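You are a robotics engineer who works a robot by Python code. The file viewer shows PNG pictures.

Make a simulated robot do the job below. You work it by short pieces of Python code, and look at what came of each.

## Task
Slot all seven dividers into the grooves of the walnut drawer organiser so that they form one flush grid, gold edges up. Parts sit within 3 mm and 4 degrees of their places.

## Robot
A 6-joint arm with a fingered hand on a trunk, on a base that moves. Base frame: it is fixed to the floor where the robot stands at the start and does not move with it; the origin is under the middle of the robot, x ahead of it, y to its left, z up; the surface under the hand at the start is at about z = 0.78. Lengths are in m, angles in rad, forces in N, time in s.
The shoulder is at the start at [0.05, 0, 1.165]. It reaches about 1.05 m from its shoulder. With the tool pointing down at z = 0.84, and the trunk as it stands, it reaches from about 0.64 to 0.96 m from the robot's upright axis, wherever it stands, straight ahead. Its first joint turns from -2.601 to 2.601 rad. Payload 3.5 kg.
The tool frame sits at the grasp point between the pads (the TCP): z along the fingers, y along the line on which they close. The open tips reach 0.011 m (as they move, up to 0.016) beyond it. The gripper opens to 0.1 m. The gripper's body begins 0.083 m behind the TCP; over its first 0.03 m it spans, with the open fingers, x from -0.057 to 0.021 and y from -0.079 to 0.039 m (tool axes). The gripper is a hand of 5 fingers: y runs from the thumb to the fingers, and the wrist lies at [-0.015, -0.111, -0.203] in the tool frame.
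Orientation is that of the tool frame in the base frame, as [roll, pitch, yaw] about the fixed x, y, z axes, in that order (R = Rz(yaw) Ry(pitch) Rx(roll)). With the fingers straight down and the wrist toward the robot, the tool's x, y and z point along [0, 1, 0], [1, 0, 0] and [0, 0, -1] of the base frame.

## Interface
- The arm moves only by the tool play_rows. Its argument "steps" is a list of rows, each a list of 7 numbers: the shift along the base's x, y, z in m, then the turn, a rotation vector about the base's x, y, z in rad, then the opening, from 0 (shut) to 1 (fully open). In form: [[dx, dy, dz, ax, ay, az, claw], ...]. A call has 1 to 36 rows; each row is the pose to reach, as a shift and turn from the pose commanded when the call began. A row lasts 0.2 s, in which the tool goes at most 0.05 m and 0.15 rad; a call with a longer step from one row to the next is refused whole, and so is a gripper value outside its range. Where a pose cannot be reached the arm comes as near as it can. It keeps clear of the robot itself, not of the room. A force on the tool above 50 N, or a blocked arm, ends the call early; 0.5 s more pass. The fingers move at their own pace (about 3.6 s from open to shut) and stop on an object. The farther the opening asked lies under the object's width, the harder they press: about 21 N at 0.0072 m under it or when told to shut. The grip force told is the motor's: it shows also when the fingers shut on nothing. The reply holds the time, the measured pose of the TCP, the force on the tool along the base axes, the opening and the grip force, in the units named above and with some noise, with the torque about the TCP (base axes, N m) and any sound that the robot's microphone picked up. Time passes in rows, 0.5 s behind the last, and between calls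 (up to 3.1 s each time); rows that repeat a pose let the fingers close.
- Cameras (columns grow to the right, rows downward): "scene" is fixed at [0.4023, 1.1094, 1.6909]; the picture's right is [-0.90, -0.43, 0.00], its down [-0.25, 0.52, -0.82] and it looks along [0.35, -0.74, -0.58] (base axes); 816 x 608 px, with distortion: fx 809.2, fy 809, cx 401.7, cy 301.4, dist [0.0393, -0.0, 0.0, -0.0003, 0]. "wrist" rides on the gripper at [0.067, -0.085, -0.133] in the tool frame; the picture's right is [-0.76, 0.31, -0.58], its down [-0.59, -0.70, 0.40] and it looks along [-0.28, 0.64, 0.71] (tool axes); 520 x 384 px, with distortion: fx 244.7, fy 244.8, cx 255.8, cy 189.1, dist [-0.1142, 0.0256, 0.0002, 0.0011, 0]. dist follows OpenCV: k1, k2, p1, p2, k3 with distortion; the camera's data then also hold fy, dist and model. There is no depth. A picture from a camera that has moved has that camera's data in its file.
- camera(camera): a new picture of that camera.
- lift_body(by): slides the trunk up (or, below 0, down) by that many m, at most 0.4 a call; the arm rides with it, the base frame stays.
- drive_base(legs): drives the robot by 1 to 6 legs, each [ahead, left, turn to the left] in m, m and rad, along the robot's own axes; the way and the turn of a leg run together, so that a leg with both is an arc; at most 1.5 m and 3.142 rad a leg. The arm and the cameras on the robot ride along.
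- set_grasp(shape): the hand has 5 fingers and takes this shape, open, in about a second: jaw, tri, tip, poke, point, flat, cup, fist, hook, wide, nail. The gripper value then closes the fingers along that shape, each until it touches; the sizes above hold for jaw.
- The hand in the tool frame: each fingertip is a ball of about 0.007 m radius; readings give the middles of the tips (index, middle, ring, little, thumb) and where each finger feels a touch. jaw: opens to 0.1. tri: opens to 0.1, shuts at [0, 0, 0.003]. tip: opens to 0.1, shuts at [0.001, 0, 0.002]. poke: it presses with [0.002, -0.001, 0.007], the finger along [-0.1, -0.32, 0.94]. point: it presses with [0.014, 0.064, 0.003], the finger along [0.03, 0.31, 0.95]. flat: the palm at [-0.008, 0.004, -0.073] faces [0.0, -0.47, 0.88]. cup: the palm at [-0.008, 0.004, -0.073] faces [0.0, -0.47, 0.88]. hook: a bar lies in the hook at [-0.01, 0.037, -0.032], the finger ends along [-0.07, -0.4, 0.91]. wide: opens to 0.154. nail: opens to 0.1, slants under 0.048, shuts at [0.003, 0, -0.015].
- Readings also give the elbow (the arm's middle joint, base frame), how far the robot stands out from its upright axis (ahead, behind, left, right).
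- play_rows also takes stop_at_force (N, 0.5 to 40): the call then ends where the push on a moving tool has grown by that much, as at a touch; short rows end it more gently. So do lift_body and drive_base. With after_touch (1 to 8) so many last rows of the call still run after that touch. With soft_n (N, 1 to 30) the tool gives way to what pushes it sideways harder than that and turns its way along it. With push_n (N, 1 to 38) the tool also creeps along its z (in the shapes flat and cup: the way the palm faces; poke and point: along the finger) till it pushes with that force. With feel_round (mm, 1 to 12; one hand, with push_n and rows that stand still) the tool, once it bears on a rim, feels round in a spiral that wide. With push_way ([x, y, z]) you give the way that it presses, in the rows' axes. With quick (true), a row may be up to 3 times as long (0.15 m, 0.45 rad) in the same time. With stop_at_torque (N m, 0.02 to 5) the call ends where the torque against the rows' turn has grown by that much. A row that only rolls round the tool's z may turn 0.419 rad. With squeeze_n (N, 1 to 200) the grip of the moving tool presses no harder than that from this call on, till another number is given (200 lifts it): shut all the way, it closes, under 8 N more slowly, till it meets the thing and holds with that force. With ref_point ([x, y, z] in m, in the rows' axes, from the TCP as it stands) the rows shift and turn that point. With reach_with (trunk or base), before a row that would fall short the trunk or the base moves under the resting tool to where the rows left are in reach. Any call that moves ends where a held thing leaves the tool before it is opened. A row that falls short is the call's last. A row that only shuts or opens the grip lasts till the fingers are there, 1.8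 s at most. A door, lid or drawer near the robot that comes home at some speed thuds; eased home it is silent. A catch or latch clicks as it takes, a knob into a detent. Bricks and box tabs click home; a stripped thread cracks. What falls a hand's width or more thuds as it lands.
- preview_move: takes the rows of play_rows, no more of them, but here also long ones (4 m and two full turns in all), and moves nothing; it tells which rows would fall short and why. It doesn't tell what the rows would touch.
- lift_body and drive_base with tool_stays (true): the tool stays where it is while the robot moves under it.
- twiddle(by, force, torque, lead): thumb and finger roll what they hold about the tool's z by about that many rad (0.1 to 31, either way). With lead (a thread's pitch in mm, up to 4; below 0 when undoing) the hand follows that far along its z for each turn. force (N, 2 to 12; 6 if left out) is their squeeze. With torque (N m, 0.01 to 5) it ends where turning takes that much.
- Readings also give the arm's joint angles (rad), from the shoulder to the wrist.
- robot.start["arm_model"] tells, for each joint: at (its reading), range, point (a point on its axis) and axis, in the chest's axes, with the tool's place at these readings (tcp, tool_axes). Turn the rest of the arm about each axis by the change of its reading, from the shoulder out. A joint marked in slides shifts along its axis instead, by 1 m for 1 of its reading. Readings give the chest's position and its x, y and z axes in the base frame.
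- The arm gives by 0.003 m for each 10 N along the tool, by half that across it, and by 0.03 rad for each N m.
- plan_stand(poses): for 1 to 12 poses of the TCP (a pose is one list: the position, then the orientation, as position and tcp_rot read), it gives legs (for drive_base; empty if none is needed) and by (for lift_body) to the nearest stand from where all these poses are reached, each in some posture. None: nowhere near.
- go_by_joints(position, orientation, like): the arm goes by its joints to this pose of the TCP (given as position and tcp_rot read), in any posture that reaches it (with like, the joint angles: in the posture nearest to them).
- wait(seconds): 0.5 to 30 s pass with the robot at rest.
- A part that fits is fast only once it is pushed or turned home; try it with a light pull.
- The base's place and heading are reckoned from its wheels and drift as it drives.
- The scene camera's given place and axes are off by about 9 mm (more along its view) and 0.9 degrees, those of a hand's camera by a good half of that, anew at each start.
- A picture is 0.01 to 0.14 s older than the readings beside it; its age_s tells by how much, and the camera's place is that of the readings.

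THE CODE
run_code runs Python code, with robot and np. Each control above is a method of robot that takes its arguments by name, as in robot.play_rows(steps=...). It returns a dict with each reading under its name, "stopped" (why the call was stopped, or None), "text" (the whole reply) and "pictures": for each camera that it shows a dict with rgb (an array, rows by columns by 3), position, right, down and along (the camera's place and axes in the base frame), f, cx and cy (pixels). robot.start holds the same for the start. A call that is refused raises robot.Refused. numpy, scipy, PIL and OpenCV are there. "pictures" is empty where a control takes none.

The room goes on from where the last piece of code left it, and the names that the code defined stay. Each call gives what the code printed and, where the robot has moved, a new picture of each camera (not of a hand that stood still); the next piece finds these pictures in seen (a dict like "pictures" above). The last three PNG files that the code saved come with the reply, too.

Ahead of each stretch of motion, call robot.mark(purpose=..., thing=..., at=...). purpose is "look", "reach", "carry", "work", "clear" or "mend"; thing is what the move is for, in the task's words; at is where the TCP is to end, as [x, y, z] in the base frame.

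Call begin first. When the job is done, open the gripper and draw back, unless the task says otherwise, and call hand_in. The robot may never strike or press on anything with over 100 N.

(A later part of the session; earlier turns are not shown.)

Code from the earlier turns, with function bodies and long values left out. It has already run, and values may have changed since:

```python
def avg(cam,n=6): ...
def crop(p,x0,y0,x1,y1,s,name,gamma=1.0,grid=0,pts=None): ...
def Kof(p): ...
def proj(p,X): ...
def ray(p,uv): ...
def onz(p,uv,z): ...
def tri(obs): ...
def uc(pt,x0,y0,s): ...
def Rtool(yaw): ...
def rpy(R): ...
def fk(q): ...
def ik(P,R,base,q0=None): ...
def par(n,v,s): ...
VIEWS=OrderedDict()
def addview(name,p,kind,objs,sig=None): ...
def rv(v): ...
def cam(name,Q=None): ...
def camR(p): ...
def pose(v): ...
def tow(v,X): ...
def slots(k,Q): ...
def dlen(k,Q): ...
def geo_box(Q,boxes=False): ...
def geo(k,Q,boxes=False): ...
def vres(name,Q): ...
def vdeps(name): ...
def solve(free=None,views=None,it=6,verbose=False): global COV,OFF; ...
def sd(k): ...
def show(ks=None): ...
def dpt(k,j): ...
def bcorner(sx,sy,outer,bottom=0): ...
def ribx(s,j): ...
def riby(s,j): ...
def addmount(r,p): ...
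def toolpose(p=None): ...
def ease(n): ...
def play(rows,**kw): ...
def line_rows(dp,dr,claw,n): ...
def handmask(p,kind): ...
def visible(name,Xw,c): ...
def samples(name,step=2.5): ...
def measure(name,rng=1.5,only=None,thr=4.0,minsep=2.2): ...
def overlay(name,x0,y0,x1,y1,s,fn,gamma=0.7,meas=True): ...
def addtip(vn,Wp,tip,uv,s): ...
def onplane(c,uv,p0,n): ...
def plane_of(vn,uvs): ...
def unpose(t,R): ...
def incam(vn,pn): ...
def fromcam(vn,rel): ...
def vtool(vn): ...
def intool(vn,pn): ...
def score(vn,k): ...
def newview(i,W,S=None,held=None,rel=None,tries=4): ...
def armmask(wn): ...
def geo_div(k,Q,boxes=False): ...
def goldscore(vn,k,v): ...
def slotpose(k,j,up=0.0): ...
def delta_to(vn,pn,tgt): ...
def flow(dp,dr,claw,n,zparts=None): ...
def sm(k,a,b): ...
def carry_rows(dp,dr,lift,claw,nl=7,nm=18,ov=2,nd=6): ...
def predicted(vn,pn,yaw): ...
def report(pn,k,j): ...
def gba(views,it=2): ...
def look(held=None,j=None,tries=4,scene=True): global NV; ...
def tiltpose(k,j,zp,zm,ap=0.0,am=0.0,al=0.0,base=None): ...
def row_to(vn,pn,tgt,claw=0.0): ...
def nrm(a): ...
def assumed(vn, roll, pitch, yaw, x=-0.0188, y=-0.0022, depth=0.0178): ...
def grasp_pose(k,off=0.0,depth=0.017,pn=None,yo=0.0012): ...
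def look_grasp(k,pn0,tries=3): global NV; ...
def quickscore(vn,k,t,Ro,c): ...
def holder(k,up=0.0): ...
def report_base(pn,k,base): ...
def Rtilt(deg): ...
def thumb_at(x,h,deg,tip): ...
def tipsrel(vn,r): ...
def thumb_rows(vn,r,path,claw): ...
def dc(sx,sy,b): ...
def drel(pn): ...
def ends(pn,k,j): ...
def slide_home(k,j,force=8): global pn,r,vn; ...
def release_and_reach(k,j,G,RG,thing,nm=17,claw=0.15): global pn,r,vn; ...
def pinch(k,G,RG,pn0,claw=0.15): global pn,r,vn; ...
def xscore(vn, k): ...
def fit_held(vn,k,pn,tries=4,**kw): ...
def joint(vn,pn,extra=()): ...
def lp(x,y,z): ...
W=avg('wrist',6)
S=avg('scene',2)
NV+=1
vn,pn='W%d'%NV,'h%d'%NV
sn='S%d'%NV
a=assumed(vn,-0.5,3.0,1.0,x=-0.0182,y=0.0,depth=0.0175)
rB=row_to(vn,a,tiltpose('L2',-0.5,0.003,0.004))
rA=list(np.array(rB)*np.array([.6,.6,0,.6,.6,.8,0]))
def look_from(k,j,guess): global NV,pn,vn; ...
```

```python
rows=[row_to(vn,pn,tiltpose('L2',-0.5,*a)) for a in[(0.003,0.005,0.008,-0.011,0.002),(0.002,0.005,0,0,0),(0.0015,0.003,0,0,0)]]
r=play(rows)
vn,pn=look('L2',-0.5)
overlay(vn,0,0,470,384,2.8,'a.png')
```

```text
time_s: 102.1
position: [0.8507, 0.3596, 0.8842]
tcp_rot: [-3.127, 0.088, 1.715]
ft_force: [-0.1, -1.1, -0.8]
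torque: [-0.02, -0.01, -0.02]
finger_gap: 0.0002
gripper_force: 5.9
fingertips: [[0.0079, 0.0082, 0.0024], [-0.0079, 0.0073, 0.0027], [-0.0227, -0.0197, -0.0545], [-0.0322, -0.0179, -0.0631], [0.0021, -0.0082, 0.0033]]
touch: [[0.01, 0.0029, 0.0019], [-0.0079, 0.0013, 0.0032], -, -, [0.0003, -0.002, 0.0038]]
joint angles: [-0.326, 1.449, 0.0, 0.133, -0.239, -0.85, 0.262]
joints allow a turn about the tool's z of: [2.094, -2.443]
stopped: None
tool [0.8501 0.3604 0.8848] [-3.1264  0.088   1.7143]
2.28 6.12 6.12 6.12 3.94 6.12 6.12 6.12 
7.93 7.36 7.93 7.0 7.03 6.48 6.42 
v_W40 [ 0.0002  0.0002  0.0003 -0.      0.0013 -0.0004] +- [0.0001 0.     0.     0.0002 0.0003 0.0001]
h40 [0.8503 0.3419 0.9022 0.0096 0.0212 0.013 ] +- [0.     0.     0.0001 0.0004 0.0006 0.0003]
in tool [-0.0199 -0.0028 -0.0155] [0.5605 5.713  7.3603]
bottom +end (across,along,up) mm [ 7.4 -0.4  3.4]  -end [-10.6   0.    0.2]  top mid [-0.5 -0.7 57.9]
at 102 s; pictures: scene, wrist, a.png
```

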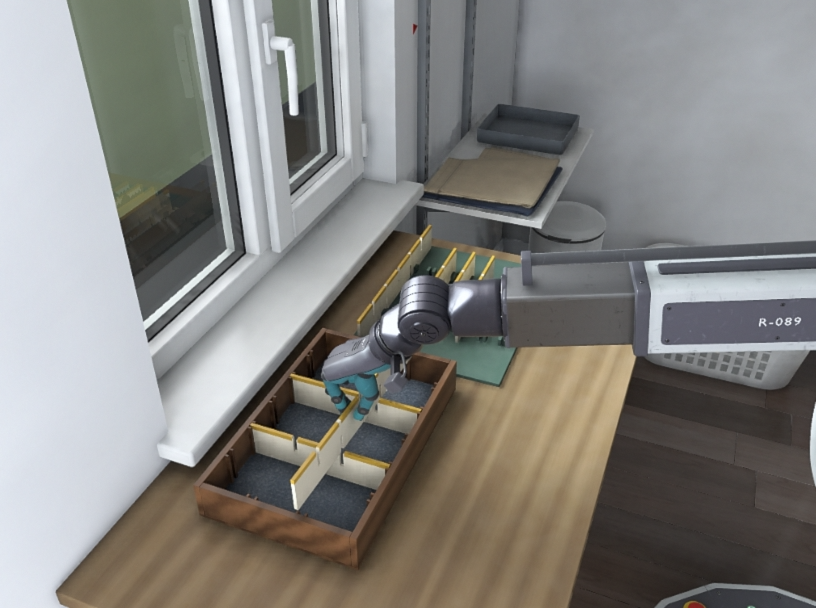

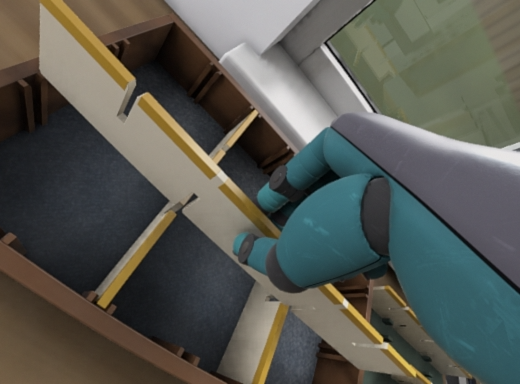

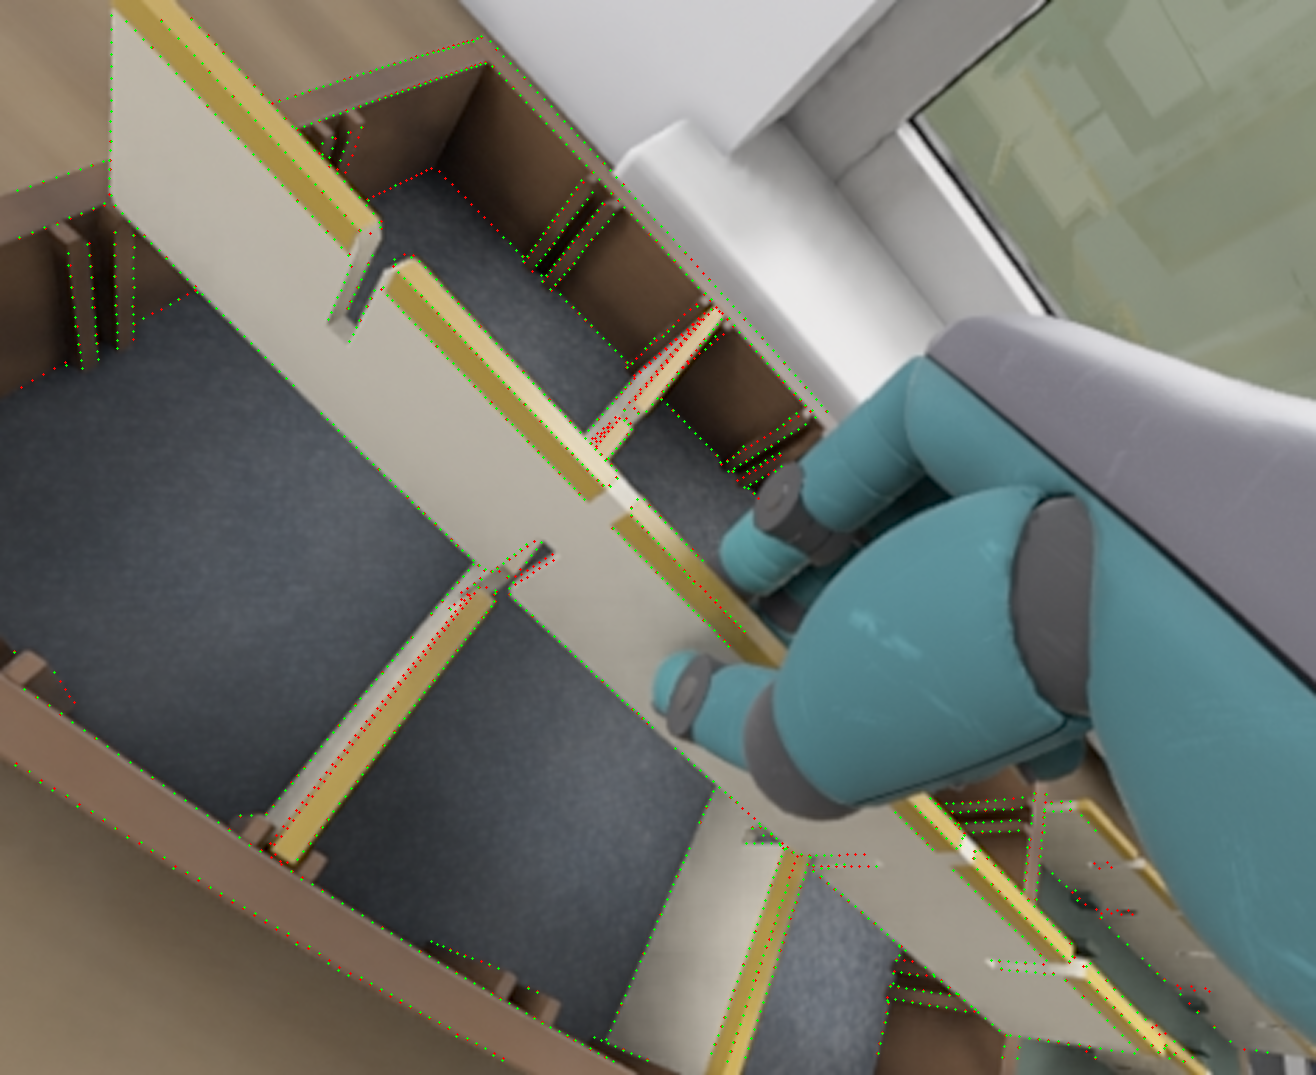

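```python
a=assumed(vn,-0.5,5.8,4.7,x=-0.0182,y=-0.0006,depth=0.0174)
print(intool(vn,a))
rB=row_to(vn,a,tiltpose('L2',-0.5,0.002,0.011));print(rB)
r=play(line_rows(rB[:3],rB[3:6],0.0,2))
look_from('L2',-0.5,incam(vn,a))
overlay(vn,0,0,470,384,2.8,'a.png')
```

```text
(array([-0.02  , -0.0023, -0.0155]), array([-0.5,  5.8,  4.7]))
[np.float64(-1.2396331893205215e-05), np.float64(0.0014947640357176883), np.float64(0.004076194201616756), np.float64(-0.035386518915602704), np.float64(-0.005825957748629829), np.float64(0.0015369213952590528), 0.0]
time_s: 103.0
position: [0.8519, 0.3626, 0.8891]
tcp_rot: [-3.124, 0.122, 1.718]
ft_force: [0.1, -0.9, 0.1]
torque: [-0.01, -0.01, -0.02]
finger_gap: 0.0006
gripper_force: 5.6
fingertips: [[0.0077, 0.007, 0.0018], [-0.0082, 0.0077, 0.0046], [-0.0227, -0.0197, -0.0545], [-0.0322, -0.0179, -0.0631], [-0.0016, -0.0082, 0.0035]]
touch: [[0.0086, 0.002, 0.0019], [-0.0082, 0.0032, 0.0034], -, -, [-0.0003, -0.0023, 0.0033]]
joint angles: [-0.339, 1.456, 0.0, 0.134, -0.278, -0.867, 0.272]
joints allow a turn about the tool's z of: [2.094, -2.443]
stopped: None
tool [0.8503 0.3621 0.8864] [-3.1218  0.1201  1.7189]
2.33 5.72 5.75 5.75 3.76 5.75 5.75 5.76 
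7.49 7.28 6.73 6.79 6.57 6.78 6.23 
v_W41 [ 0.0001 -0.0001  0.0026 -0.0009 -0.0005 -0.0002] +- [0.0001 0.     0.0001 0.0002 0.0004 0.0001]
h41 [0.8541 0.3413 0.9052 0.0671 0.0177 0.1763] +- [0.0001 0.     0.0001 0.0005 0.0007 0.0003]
in tool [-0.0227  0.0003 -0.0134] [-0.1409 10.7449 -1.7971]
bottom +end (across,along,up) mm [-19.1   0.4  17.1]  -end [23.   3.6 -7.3]  top mid [ 3.3 -1.6 60.9]
at 103 s; pictures: scene, wrist, a.png
```

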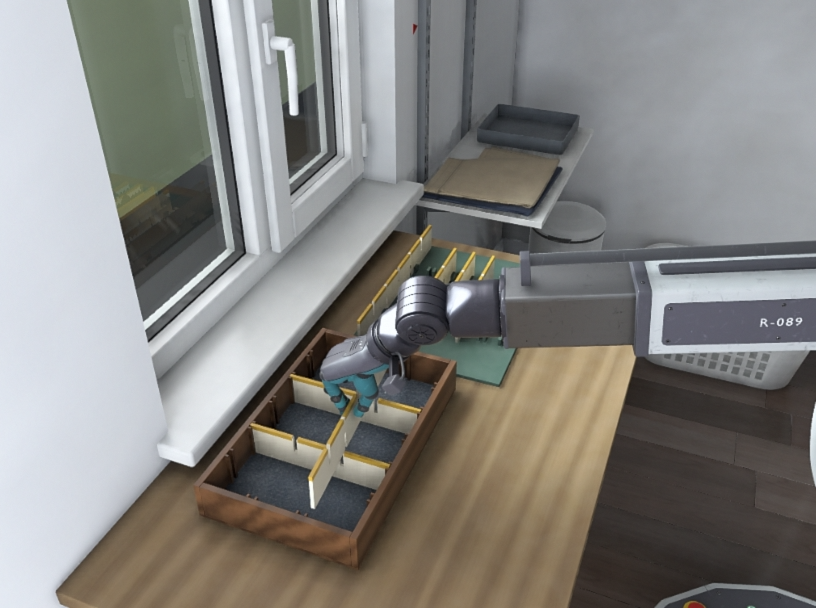

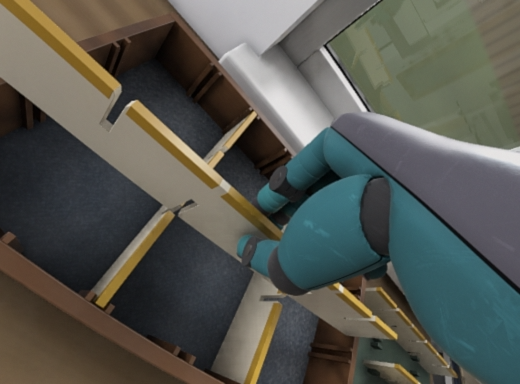

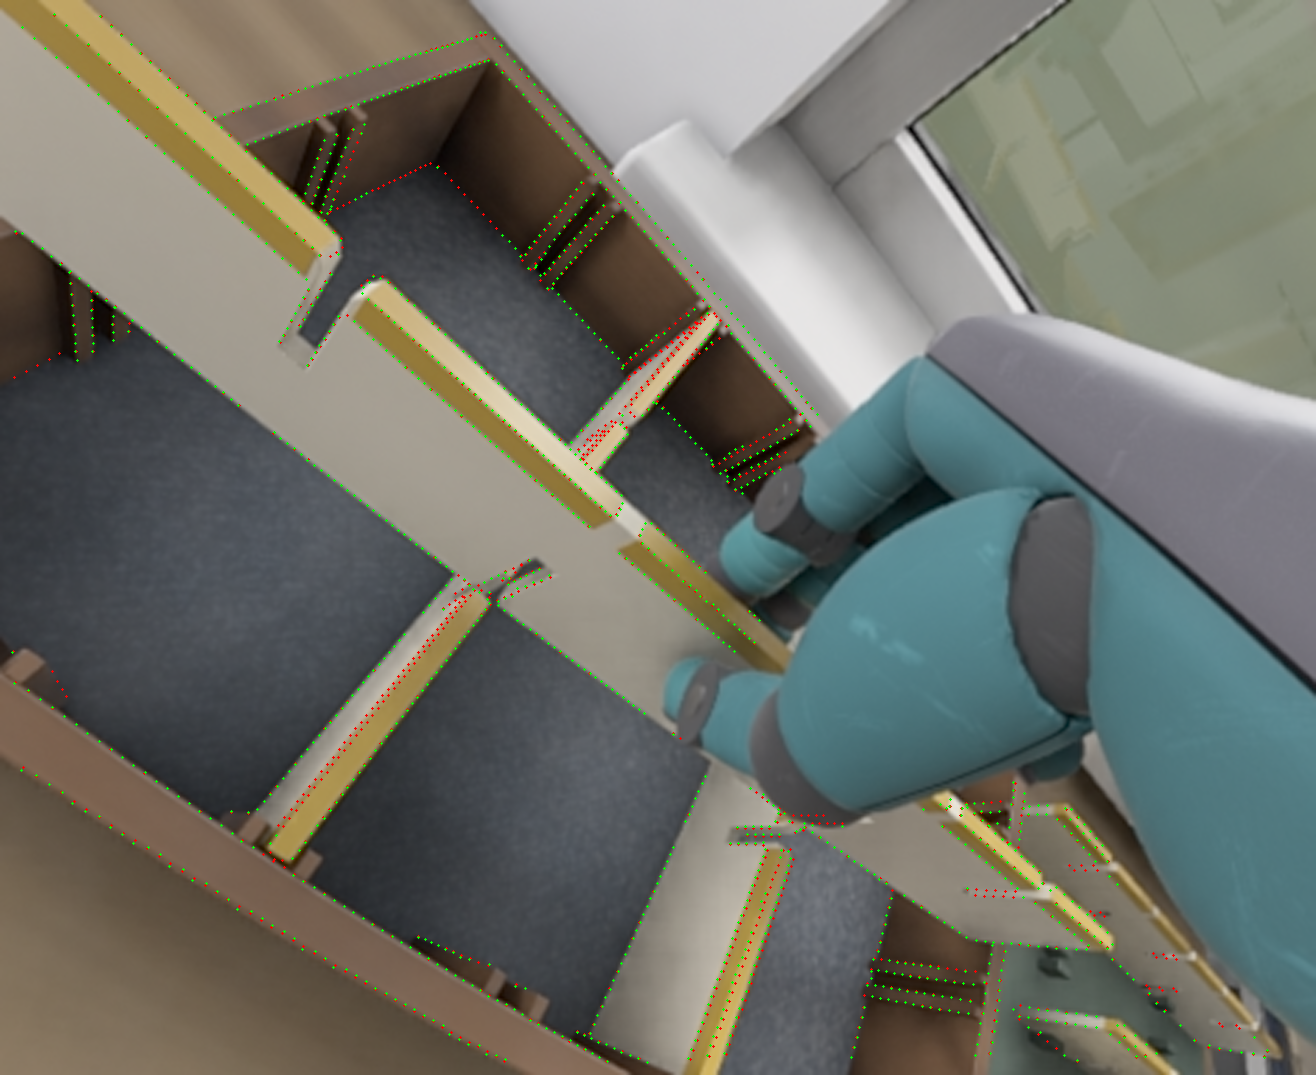

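```python
a=predicted(vn,pn,np.radians(2.5))
rB=np.array(row_to(vn,a,tiltpose('L2',-0.5,0.004,0.006)))
rA=np.array(row_to(vn,pn,tiltpose('L2',-0.5,0.005,0.007,-0.017,0.021,0.002)))
rows=[np.zeros(7)]+[rA*s for s in(0.15,0.5,0.85)]+[rA+(rB-rA)*s for s in ease(5)]
print(rA,rB)
r=play(rows,squeeze_n=13)
look_from('L2',-0.5,incam(vn,a))
overlay(vn,0,0,470,384,2.8,'a.png')
```

```text
[-0.0008  0.0027 -0.0002 -0.0673 -0.0287 -0.012   0.    ] [-0.0007  0.0008 -0.0012 -0.0689 -0.0183 -0.0715  0.    ]
time_s: 105.0
position: [0.8484, 0.3615, 0.8874]
tcp_rot: [-3.133, 0.196, 1.644]
ft_force: [0.0, -0.4, -0.5]
torque: [0.02, -0.01, 0.0]
finger_gap: 0.0048
gripper_force: 12.6
fingertips: [[0.0075, 0.0084, 0.0026], [-0.0075, 0.0076, 0.0035], [-0.0228, -0.0189, -0.0551], [-0.0321, -0.0168, -0.0618], [-0.0006, -0.0066, 0.003]]
touch: [[0.0081, 0.004, 0.0019], [-0.0085, 0.0022, 0.0033], -, -, [-0.0007, -0.0024, 0.0027]]
joint angles: [-0.377, 1.45, 0.0, 0.14, -0.428, -0.915, 0.412]
joints allow a turn about the tool's z of: [1.92, -2.443]
stopped: None
tool [0.8497 0.3623 0.887 ] [-3.1316  0.1974  1.6452]
5.92 5.48 5.53 5.26 3.89 5.92 5.92 5.92 
7.75 7.57 6.92 6.75 6.86 6.53 6.53 
v_W42 [-0.0009 -0.0001  0.0012  0.0012 -0.0002 -0.0002] +- [0.0001 0.     0.0001 0.0002 0.0003 0.0001]
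h42 [0.8508 0.3423 0.9057 0.0149 0.022  0.0599] +- [0.0001 0.     0.0001 0.0005 0.0007 0.0004]
in tool [-0.0231  0.0003 -0.0134] [ 0.7752 12.1112  0.6353]
bottom +end (across,along,up) mm [-0.8  0.5  7.8]  -end [-1.5  0.5  2.7]  top mid [ 0.1 -0.3 61.4]
at 105 s; pictures: scene, wrist, a.png
```

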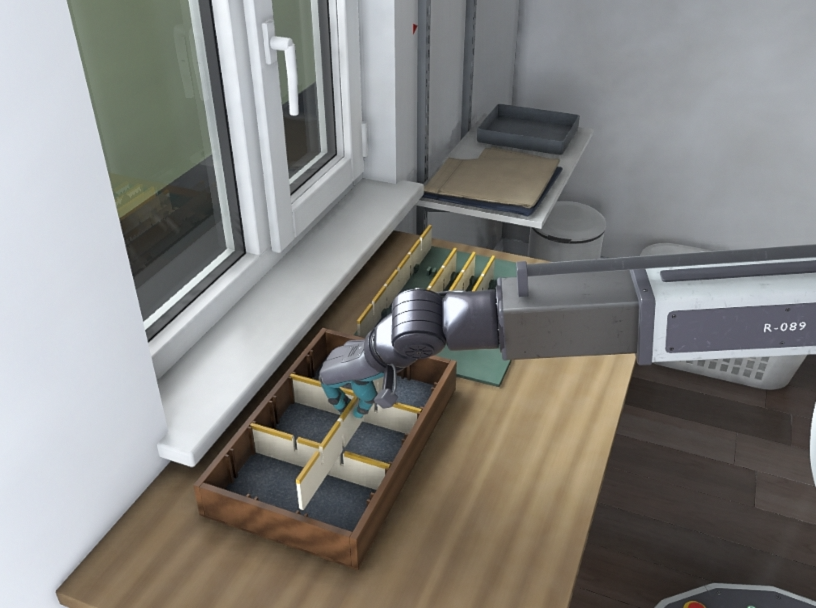

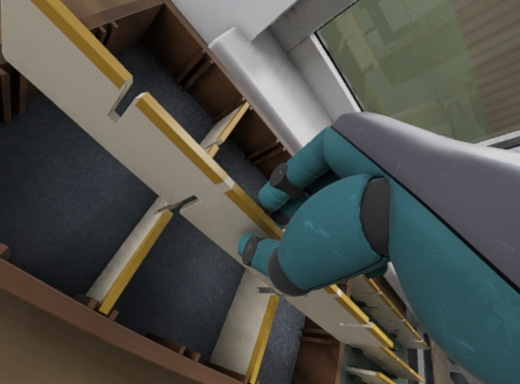

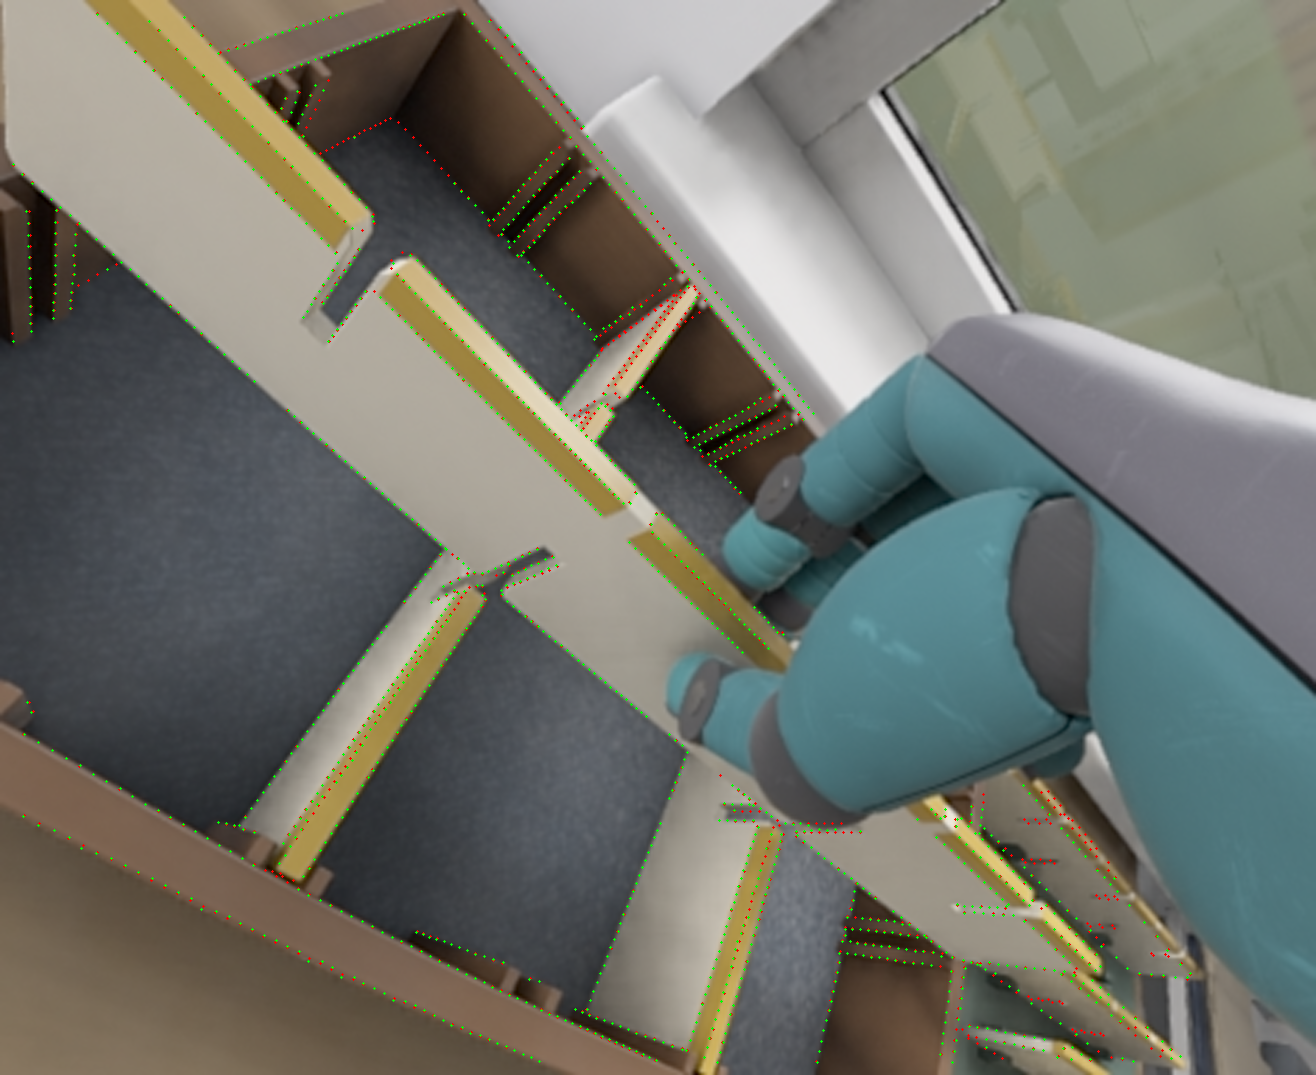

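```python
rows=[row_to(vn,pn,tiltpose('L2',-0.5,a,b)) for a,b in[(0.004,0.001),(-0.001,-0.003),(-0.006,-0.007)]]
r=play(rows)
vn,pn=look('L2',-0.5)
overlay(vn,0,0,470,384,2.8,'a.png')
```

```text
time_s: 106.0
position: [0.8499, 0.3641, 0.8745]
tcp_rot: [3.131, 0.2, 1.64]
ft_force: [0.5, 0.8, -0.9]
torque: [-0.03, 0.0, -0.02]
finger_gap: 0.0008
gripper_force: 13.2
fingertips: [[0.0081, 0.0068, 0.0019], [-0.0078, 0.0072, 0.0035], [-0.0228, -0.0189, -0.0551], [-0.0321, -0.0168, -0.0618], [-0.0004, -0.0081, 0.003]]
touch: [[0.0073, 0.0024, 0.0022], [-0.0079, 0.0019, 0.0028], -, -, [-0.0007, -0.0031, 0.0032]]
joint angles: [-0.38, 1.426, 0.0, 0.138, -0.454, -0.88, 0.442]
joints allow a turn about the tool's z of: [2.094, -2.618]
stopped: None
tool [0.8508 0.3627 0.8754] [3.1289 0.201  1.6416]
5.68 5.68 5.68 5.68 3.78 5.68 5.68 5.68 
7.36 6.7 6.69 6.37 6.49 6.34 6.33 
v_W43 [-0.0004  0.0006  0.0005  0.0013  0.003  -0.0014] +- [0.     0.     0.     0.0002 0.0003 0.0001]
h43 [0.8515 0.3436 0.8932 0.0036 0.0125 0.0614] +- [0.0001 0.     0.0001 0.0006 0.0008 0.0005]
in tool [-0.0229  0.0003 -0.0133] [ 1.316  11.6405  0.4765]
bottom +end (across,along,up) mm [ 0.2  1.  -6.8]  -end [ 0.1  1.  -7.7]  top mid [ 0.8  0.9 48.9]
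at 106 s; pictures: scene, wrist, a.png
```

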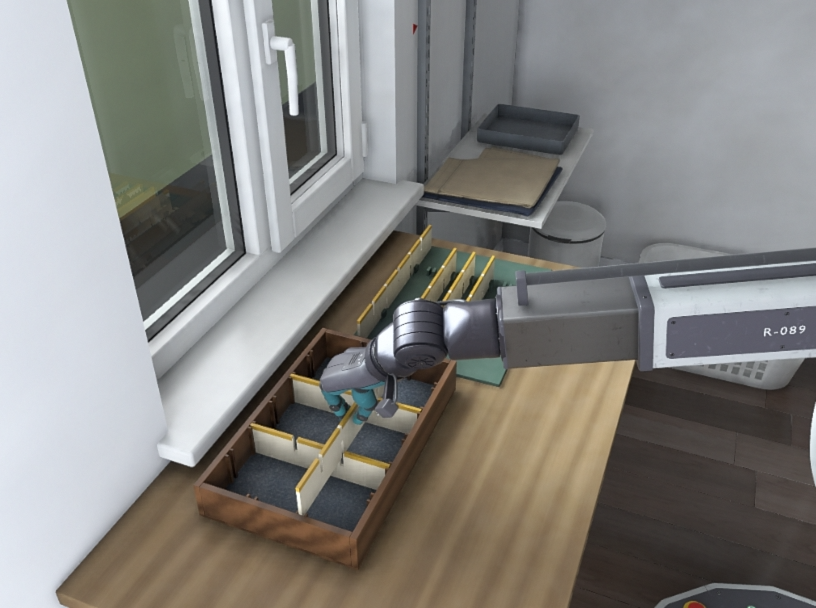

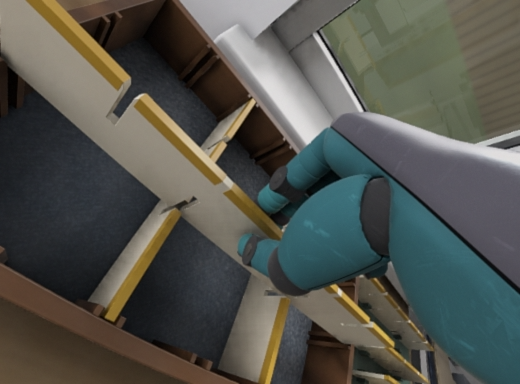

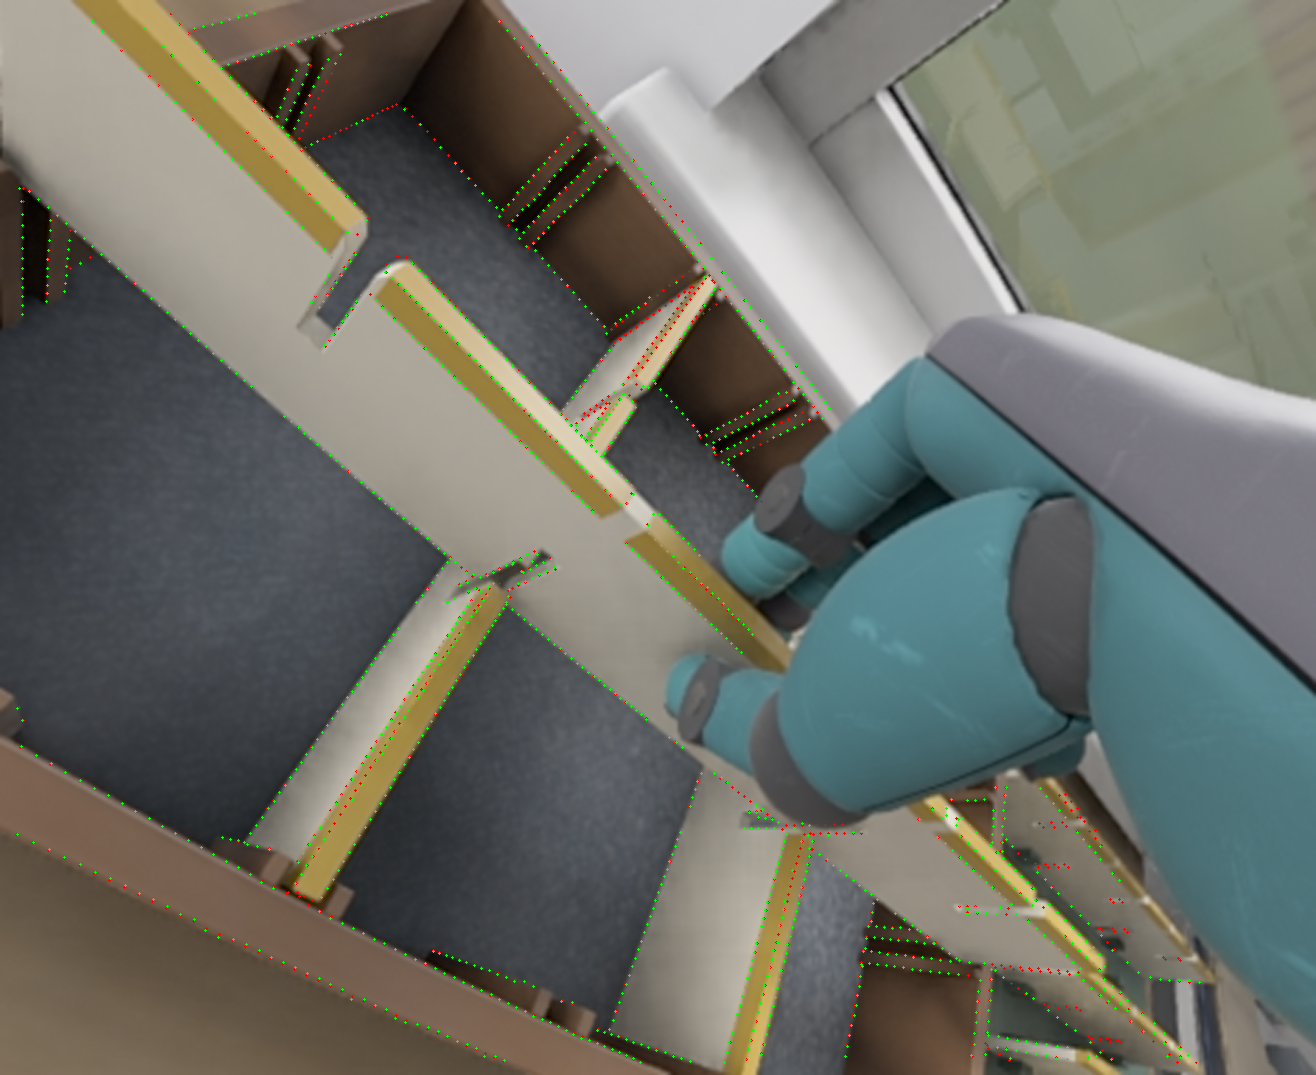

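```python
robot.mark(purpose='carry',thing='first long divider down its grooves',at=[0.85,0.363,0.827])
slide_home('L2',-0.5)
overlay(vn,0,0,470,384,2.8,'a.png')
```

```text
time_s: 108.5
position: [0.8507, 0.3629, 0.8271]
tcp_rot: [3.12, 0.204, 1.637]
ft_force: [0.6, 2.7, 0.7]
torque: [0.03, 0.0, -0.03]
finger_gap: 0.0
gripper_force: 12.8
fingertips: [[0.0087, 0.0072, 0.0023], [-0.0094, 0.0068, 0.0033], [-0.0228, -0.0189, -0.0551], [-0.0321, -0.0168, -0.0618], [-0.0004, -0.0081, 0.003]]
touch: [[0.0093, 0.0026, 0.0025], [-0.0097, 0.0023, 0.0028], -, -, [-0.0011, -0.0029, 0.0033]]
joint angles: [-0.382, 1.347, 0.0, 0.143, -0.501, -0.801, 0.501]
joints allow a turn about the tool's z of: [2.094, -2.443]
stopped: None
tool [0.8485 0.3616 0.827 ] [3.1181 0.2045 1.6377]
5.4 5.4 5.4 5.4 3.43 5.4 5.4 5.4 
6.91 6.61 6.19 6.34 6.24 6.18 6.05 
v_W44 [ 0.0004  0.0003  0.0007 -0.0002  0.0012 -0.0002] +- [0.     0.     0.     0.0002 0.0002 0.0001]
h44 [ 0.8499  0.3423  0.8452 -0.0014 -0.0005  0.0606] +- [0.0001 0.     0.0001 0.0007 0.0008 0.0006]
in tool [-0.0228  0.0001 -0.0133] [ 1.2804 11.6397  0.4962]
bottom +end (across,along,up) mm [ -0.6  -0.5 -55.7]  -end [ -1.   -0.5 -54.7]  top mid [-0.8 -0.4  0.9]
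at 108 s; pictures: scene, wrist, a.png
```

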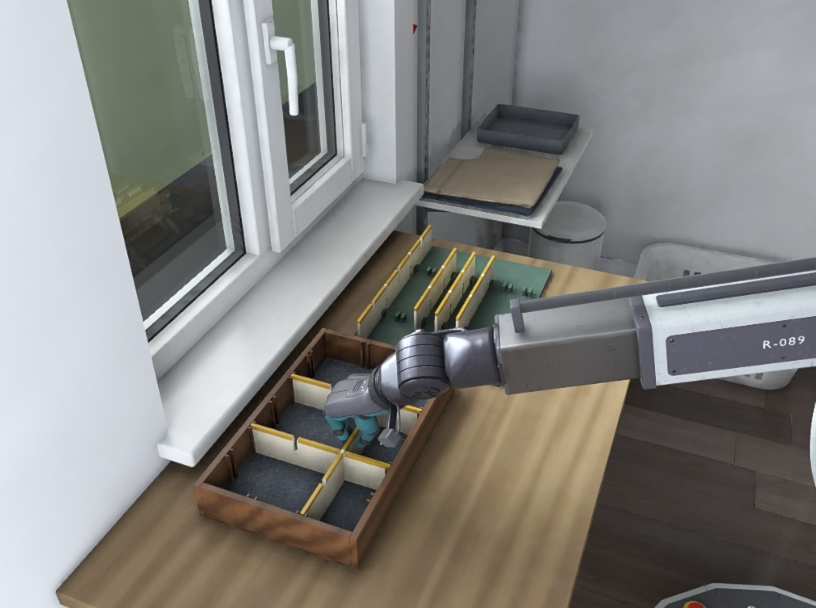

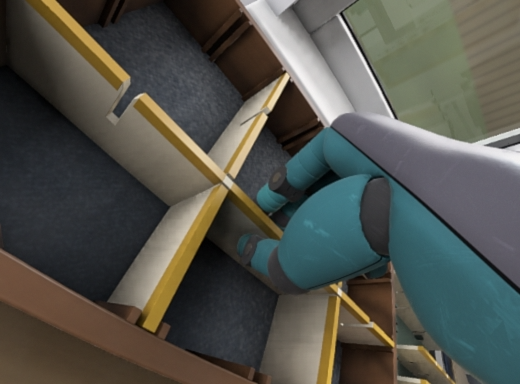

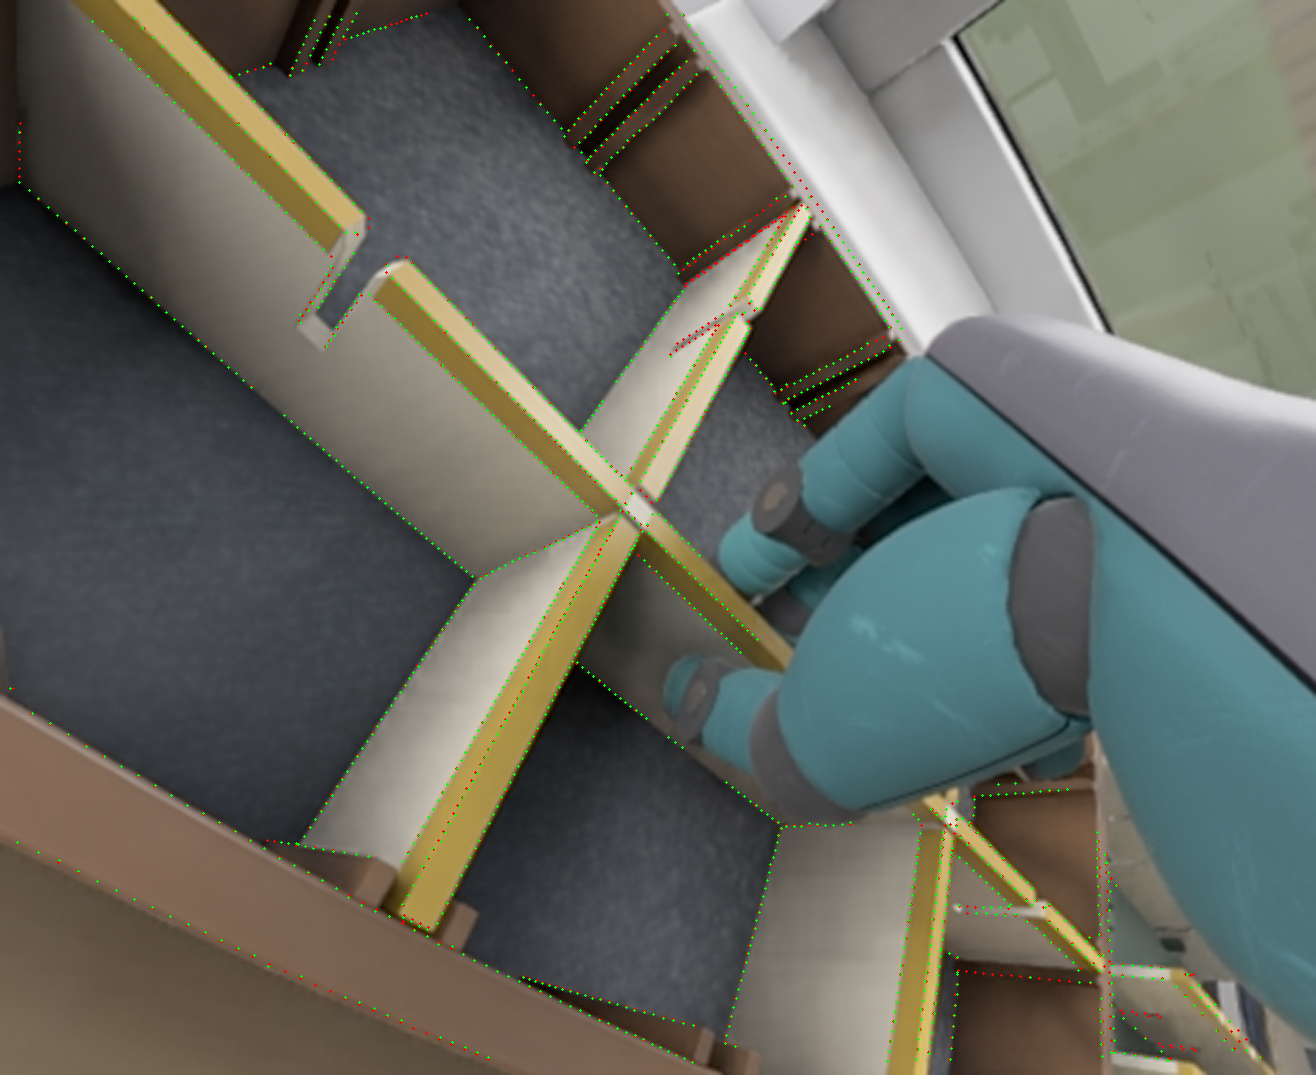

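```python
G,RG=grasp_pose('L1',off=0.016,depth=0.018,yo=-0.0005)
release_and_reach('L2',-0.5,G,RG,'second long divider',nm=15)
overlay(vn,0,0,470,384,2.8,'a.png');overlay('S%d'%NV,190,200,560,580,3.3,'b.png')
```

```text
time_s: 110.0
position: [0.8495, 0.3622, 0.8258]
tcp_rot: [3.119, 0.205, 1.639]
ft_force: [0.5, 0.0, 0.2]
mean force: [0.16, 0.62, 0.43]
torque: [-0.02, 0.02, 0.03]
finger_gap: 0.0162
gripper_force: 0.1
fingertips: [[0.0095, 0.0139, 0.0042], [-0.0088, 0.0146, 0.0041], [-0.023, -0.0167, -0.0453], [-0.0329, -0.0162, -0.0512], [0.0001, -0.015, 0.0032]]
joint angles: [-0.382, 1.346, 0.0, 0.145, -0.503, -0.801, 0.501]
joints allow a turn about the tool's z of: [2.094, -2.443]
stopped: None
tool [0.8501 0.3617 0.8254] [3.1187 0.2048 1.6396]
time_s: 114.5
position: [0.9905, -0.0558, 0.8649]
tcp_rot: [3.135, 0.002, 1.638]
ft_force: [0.3, 0.4, -0.4]
torque: [0.0, 0.01, 0.01]
finger_gap: 0.0164
gripper_force: 0.1
fingertips: [[0.0095, 0.0139, 0.0042], [-0.0088, 0.0146, 0.0041], [-0.024, -0.0157, -0.0412], [-0.0335, -0.0159, -0.0482], [0.0001, -0.015, 0.0032]]
joint angles: [0.312, 1.44, 0.0, 0.272, 0.3, -0.845, -0.51]
joints allow a turn about the tool's z of: [1.571, -0.698]
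stopped: None
tool [ 0.9896 -0.0562  0.8647] [3.1342 0.0035 1.6396]
v_W45 [ 0.0006  0.0002 -0.0005  0.0006  0.0011 -0.0017] +- [0.0001 0.0001 0.0001 0.0004 0.0005 0.0002]
bottom +end (across,along,up) mm [ -0.6  -0.7 -56.1]  -end [ -1.1  -0.7 -54.6]  top mid [-1.  -0.5  0.8]
at 115 s; pictures: scene, wrist, a.png, b.png
```

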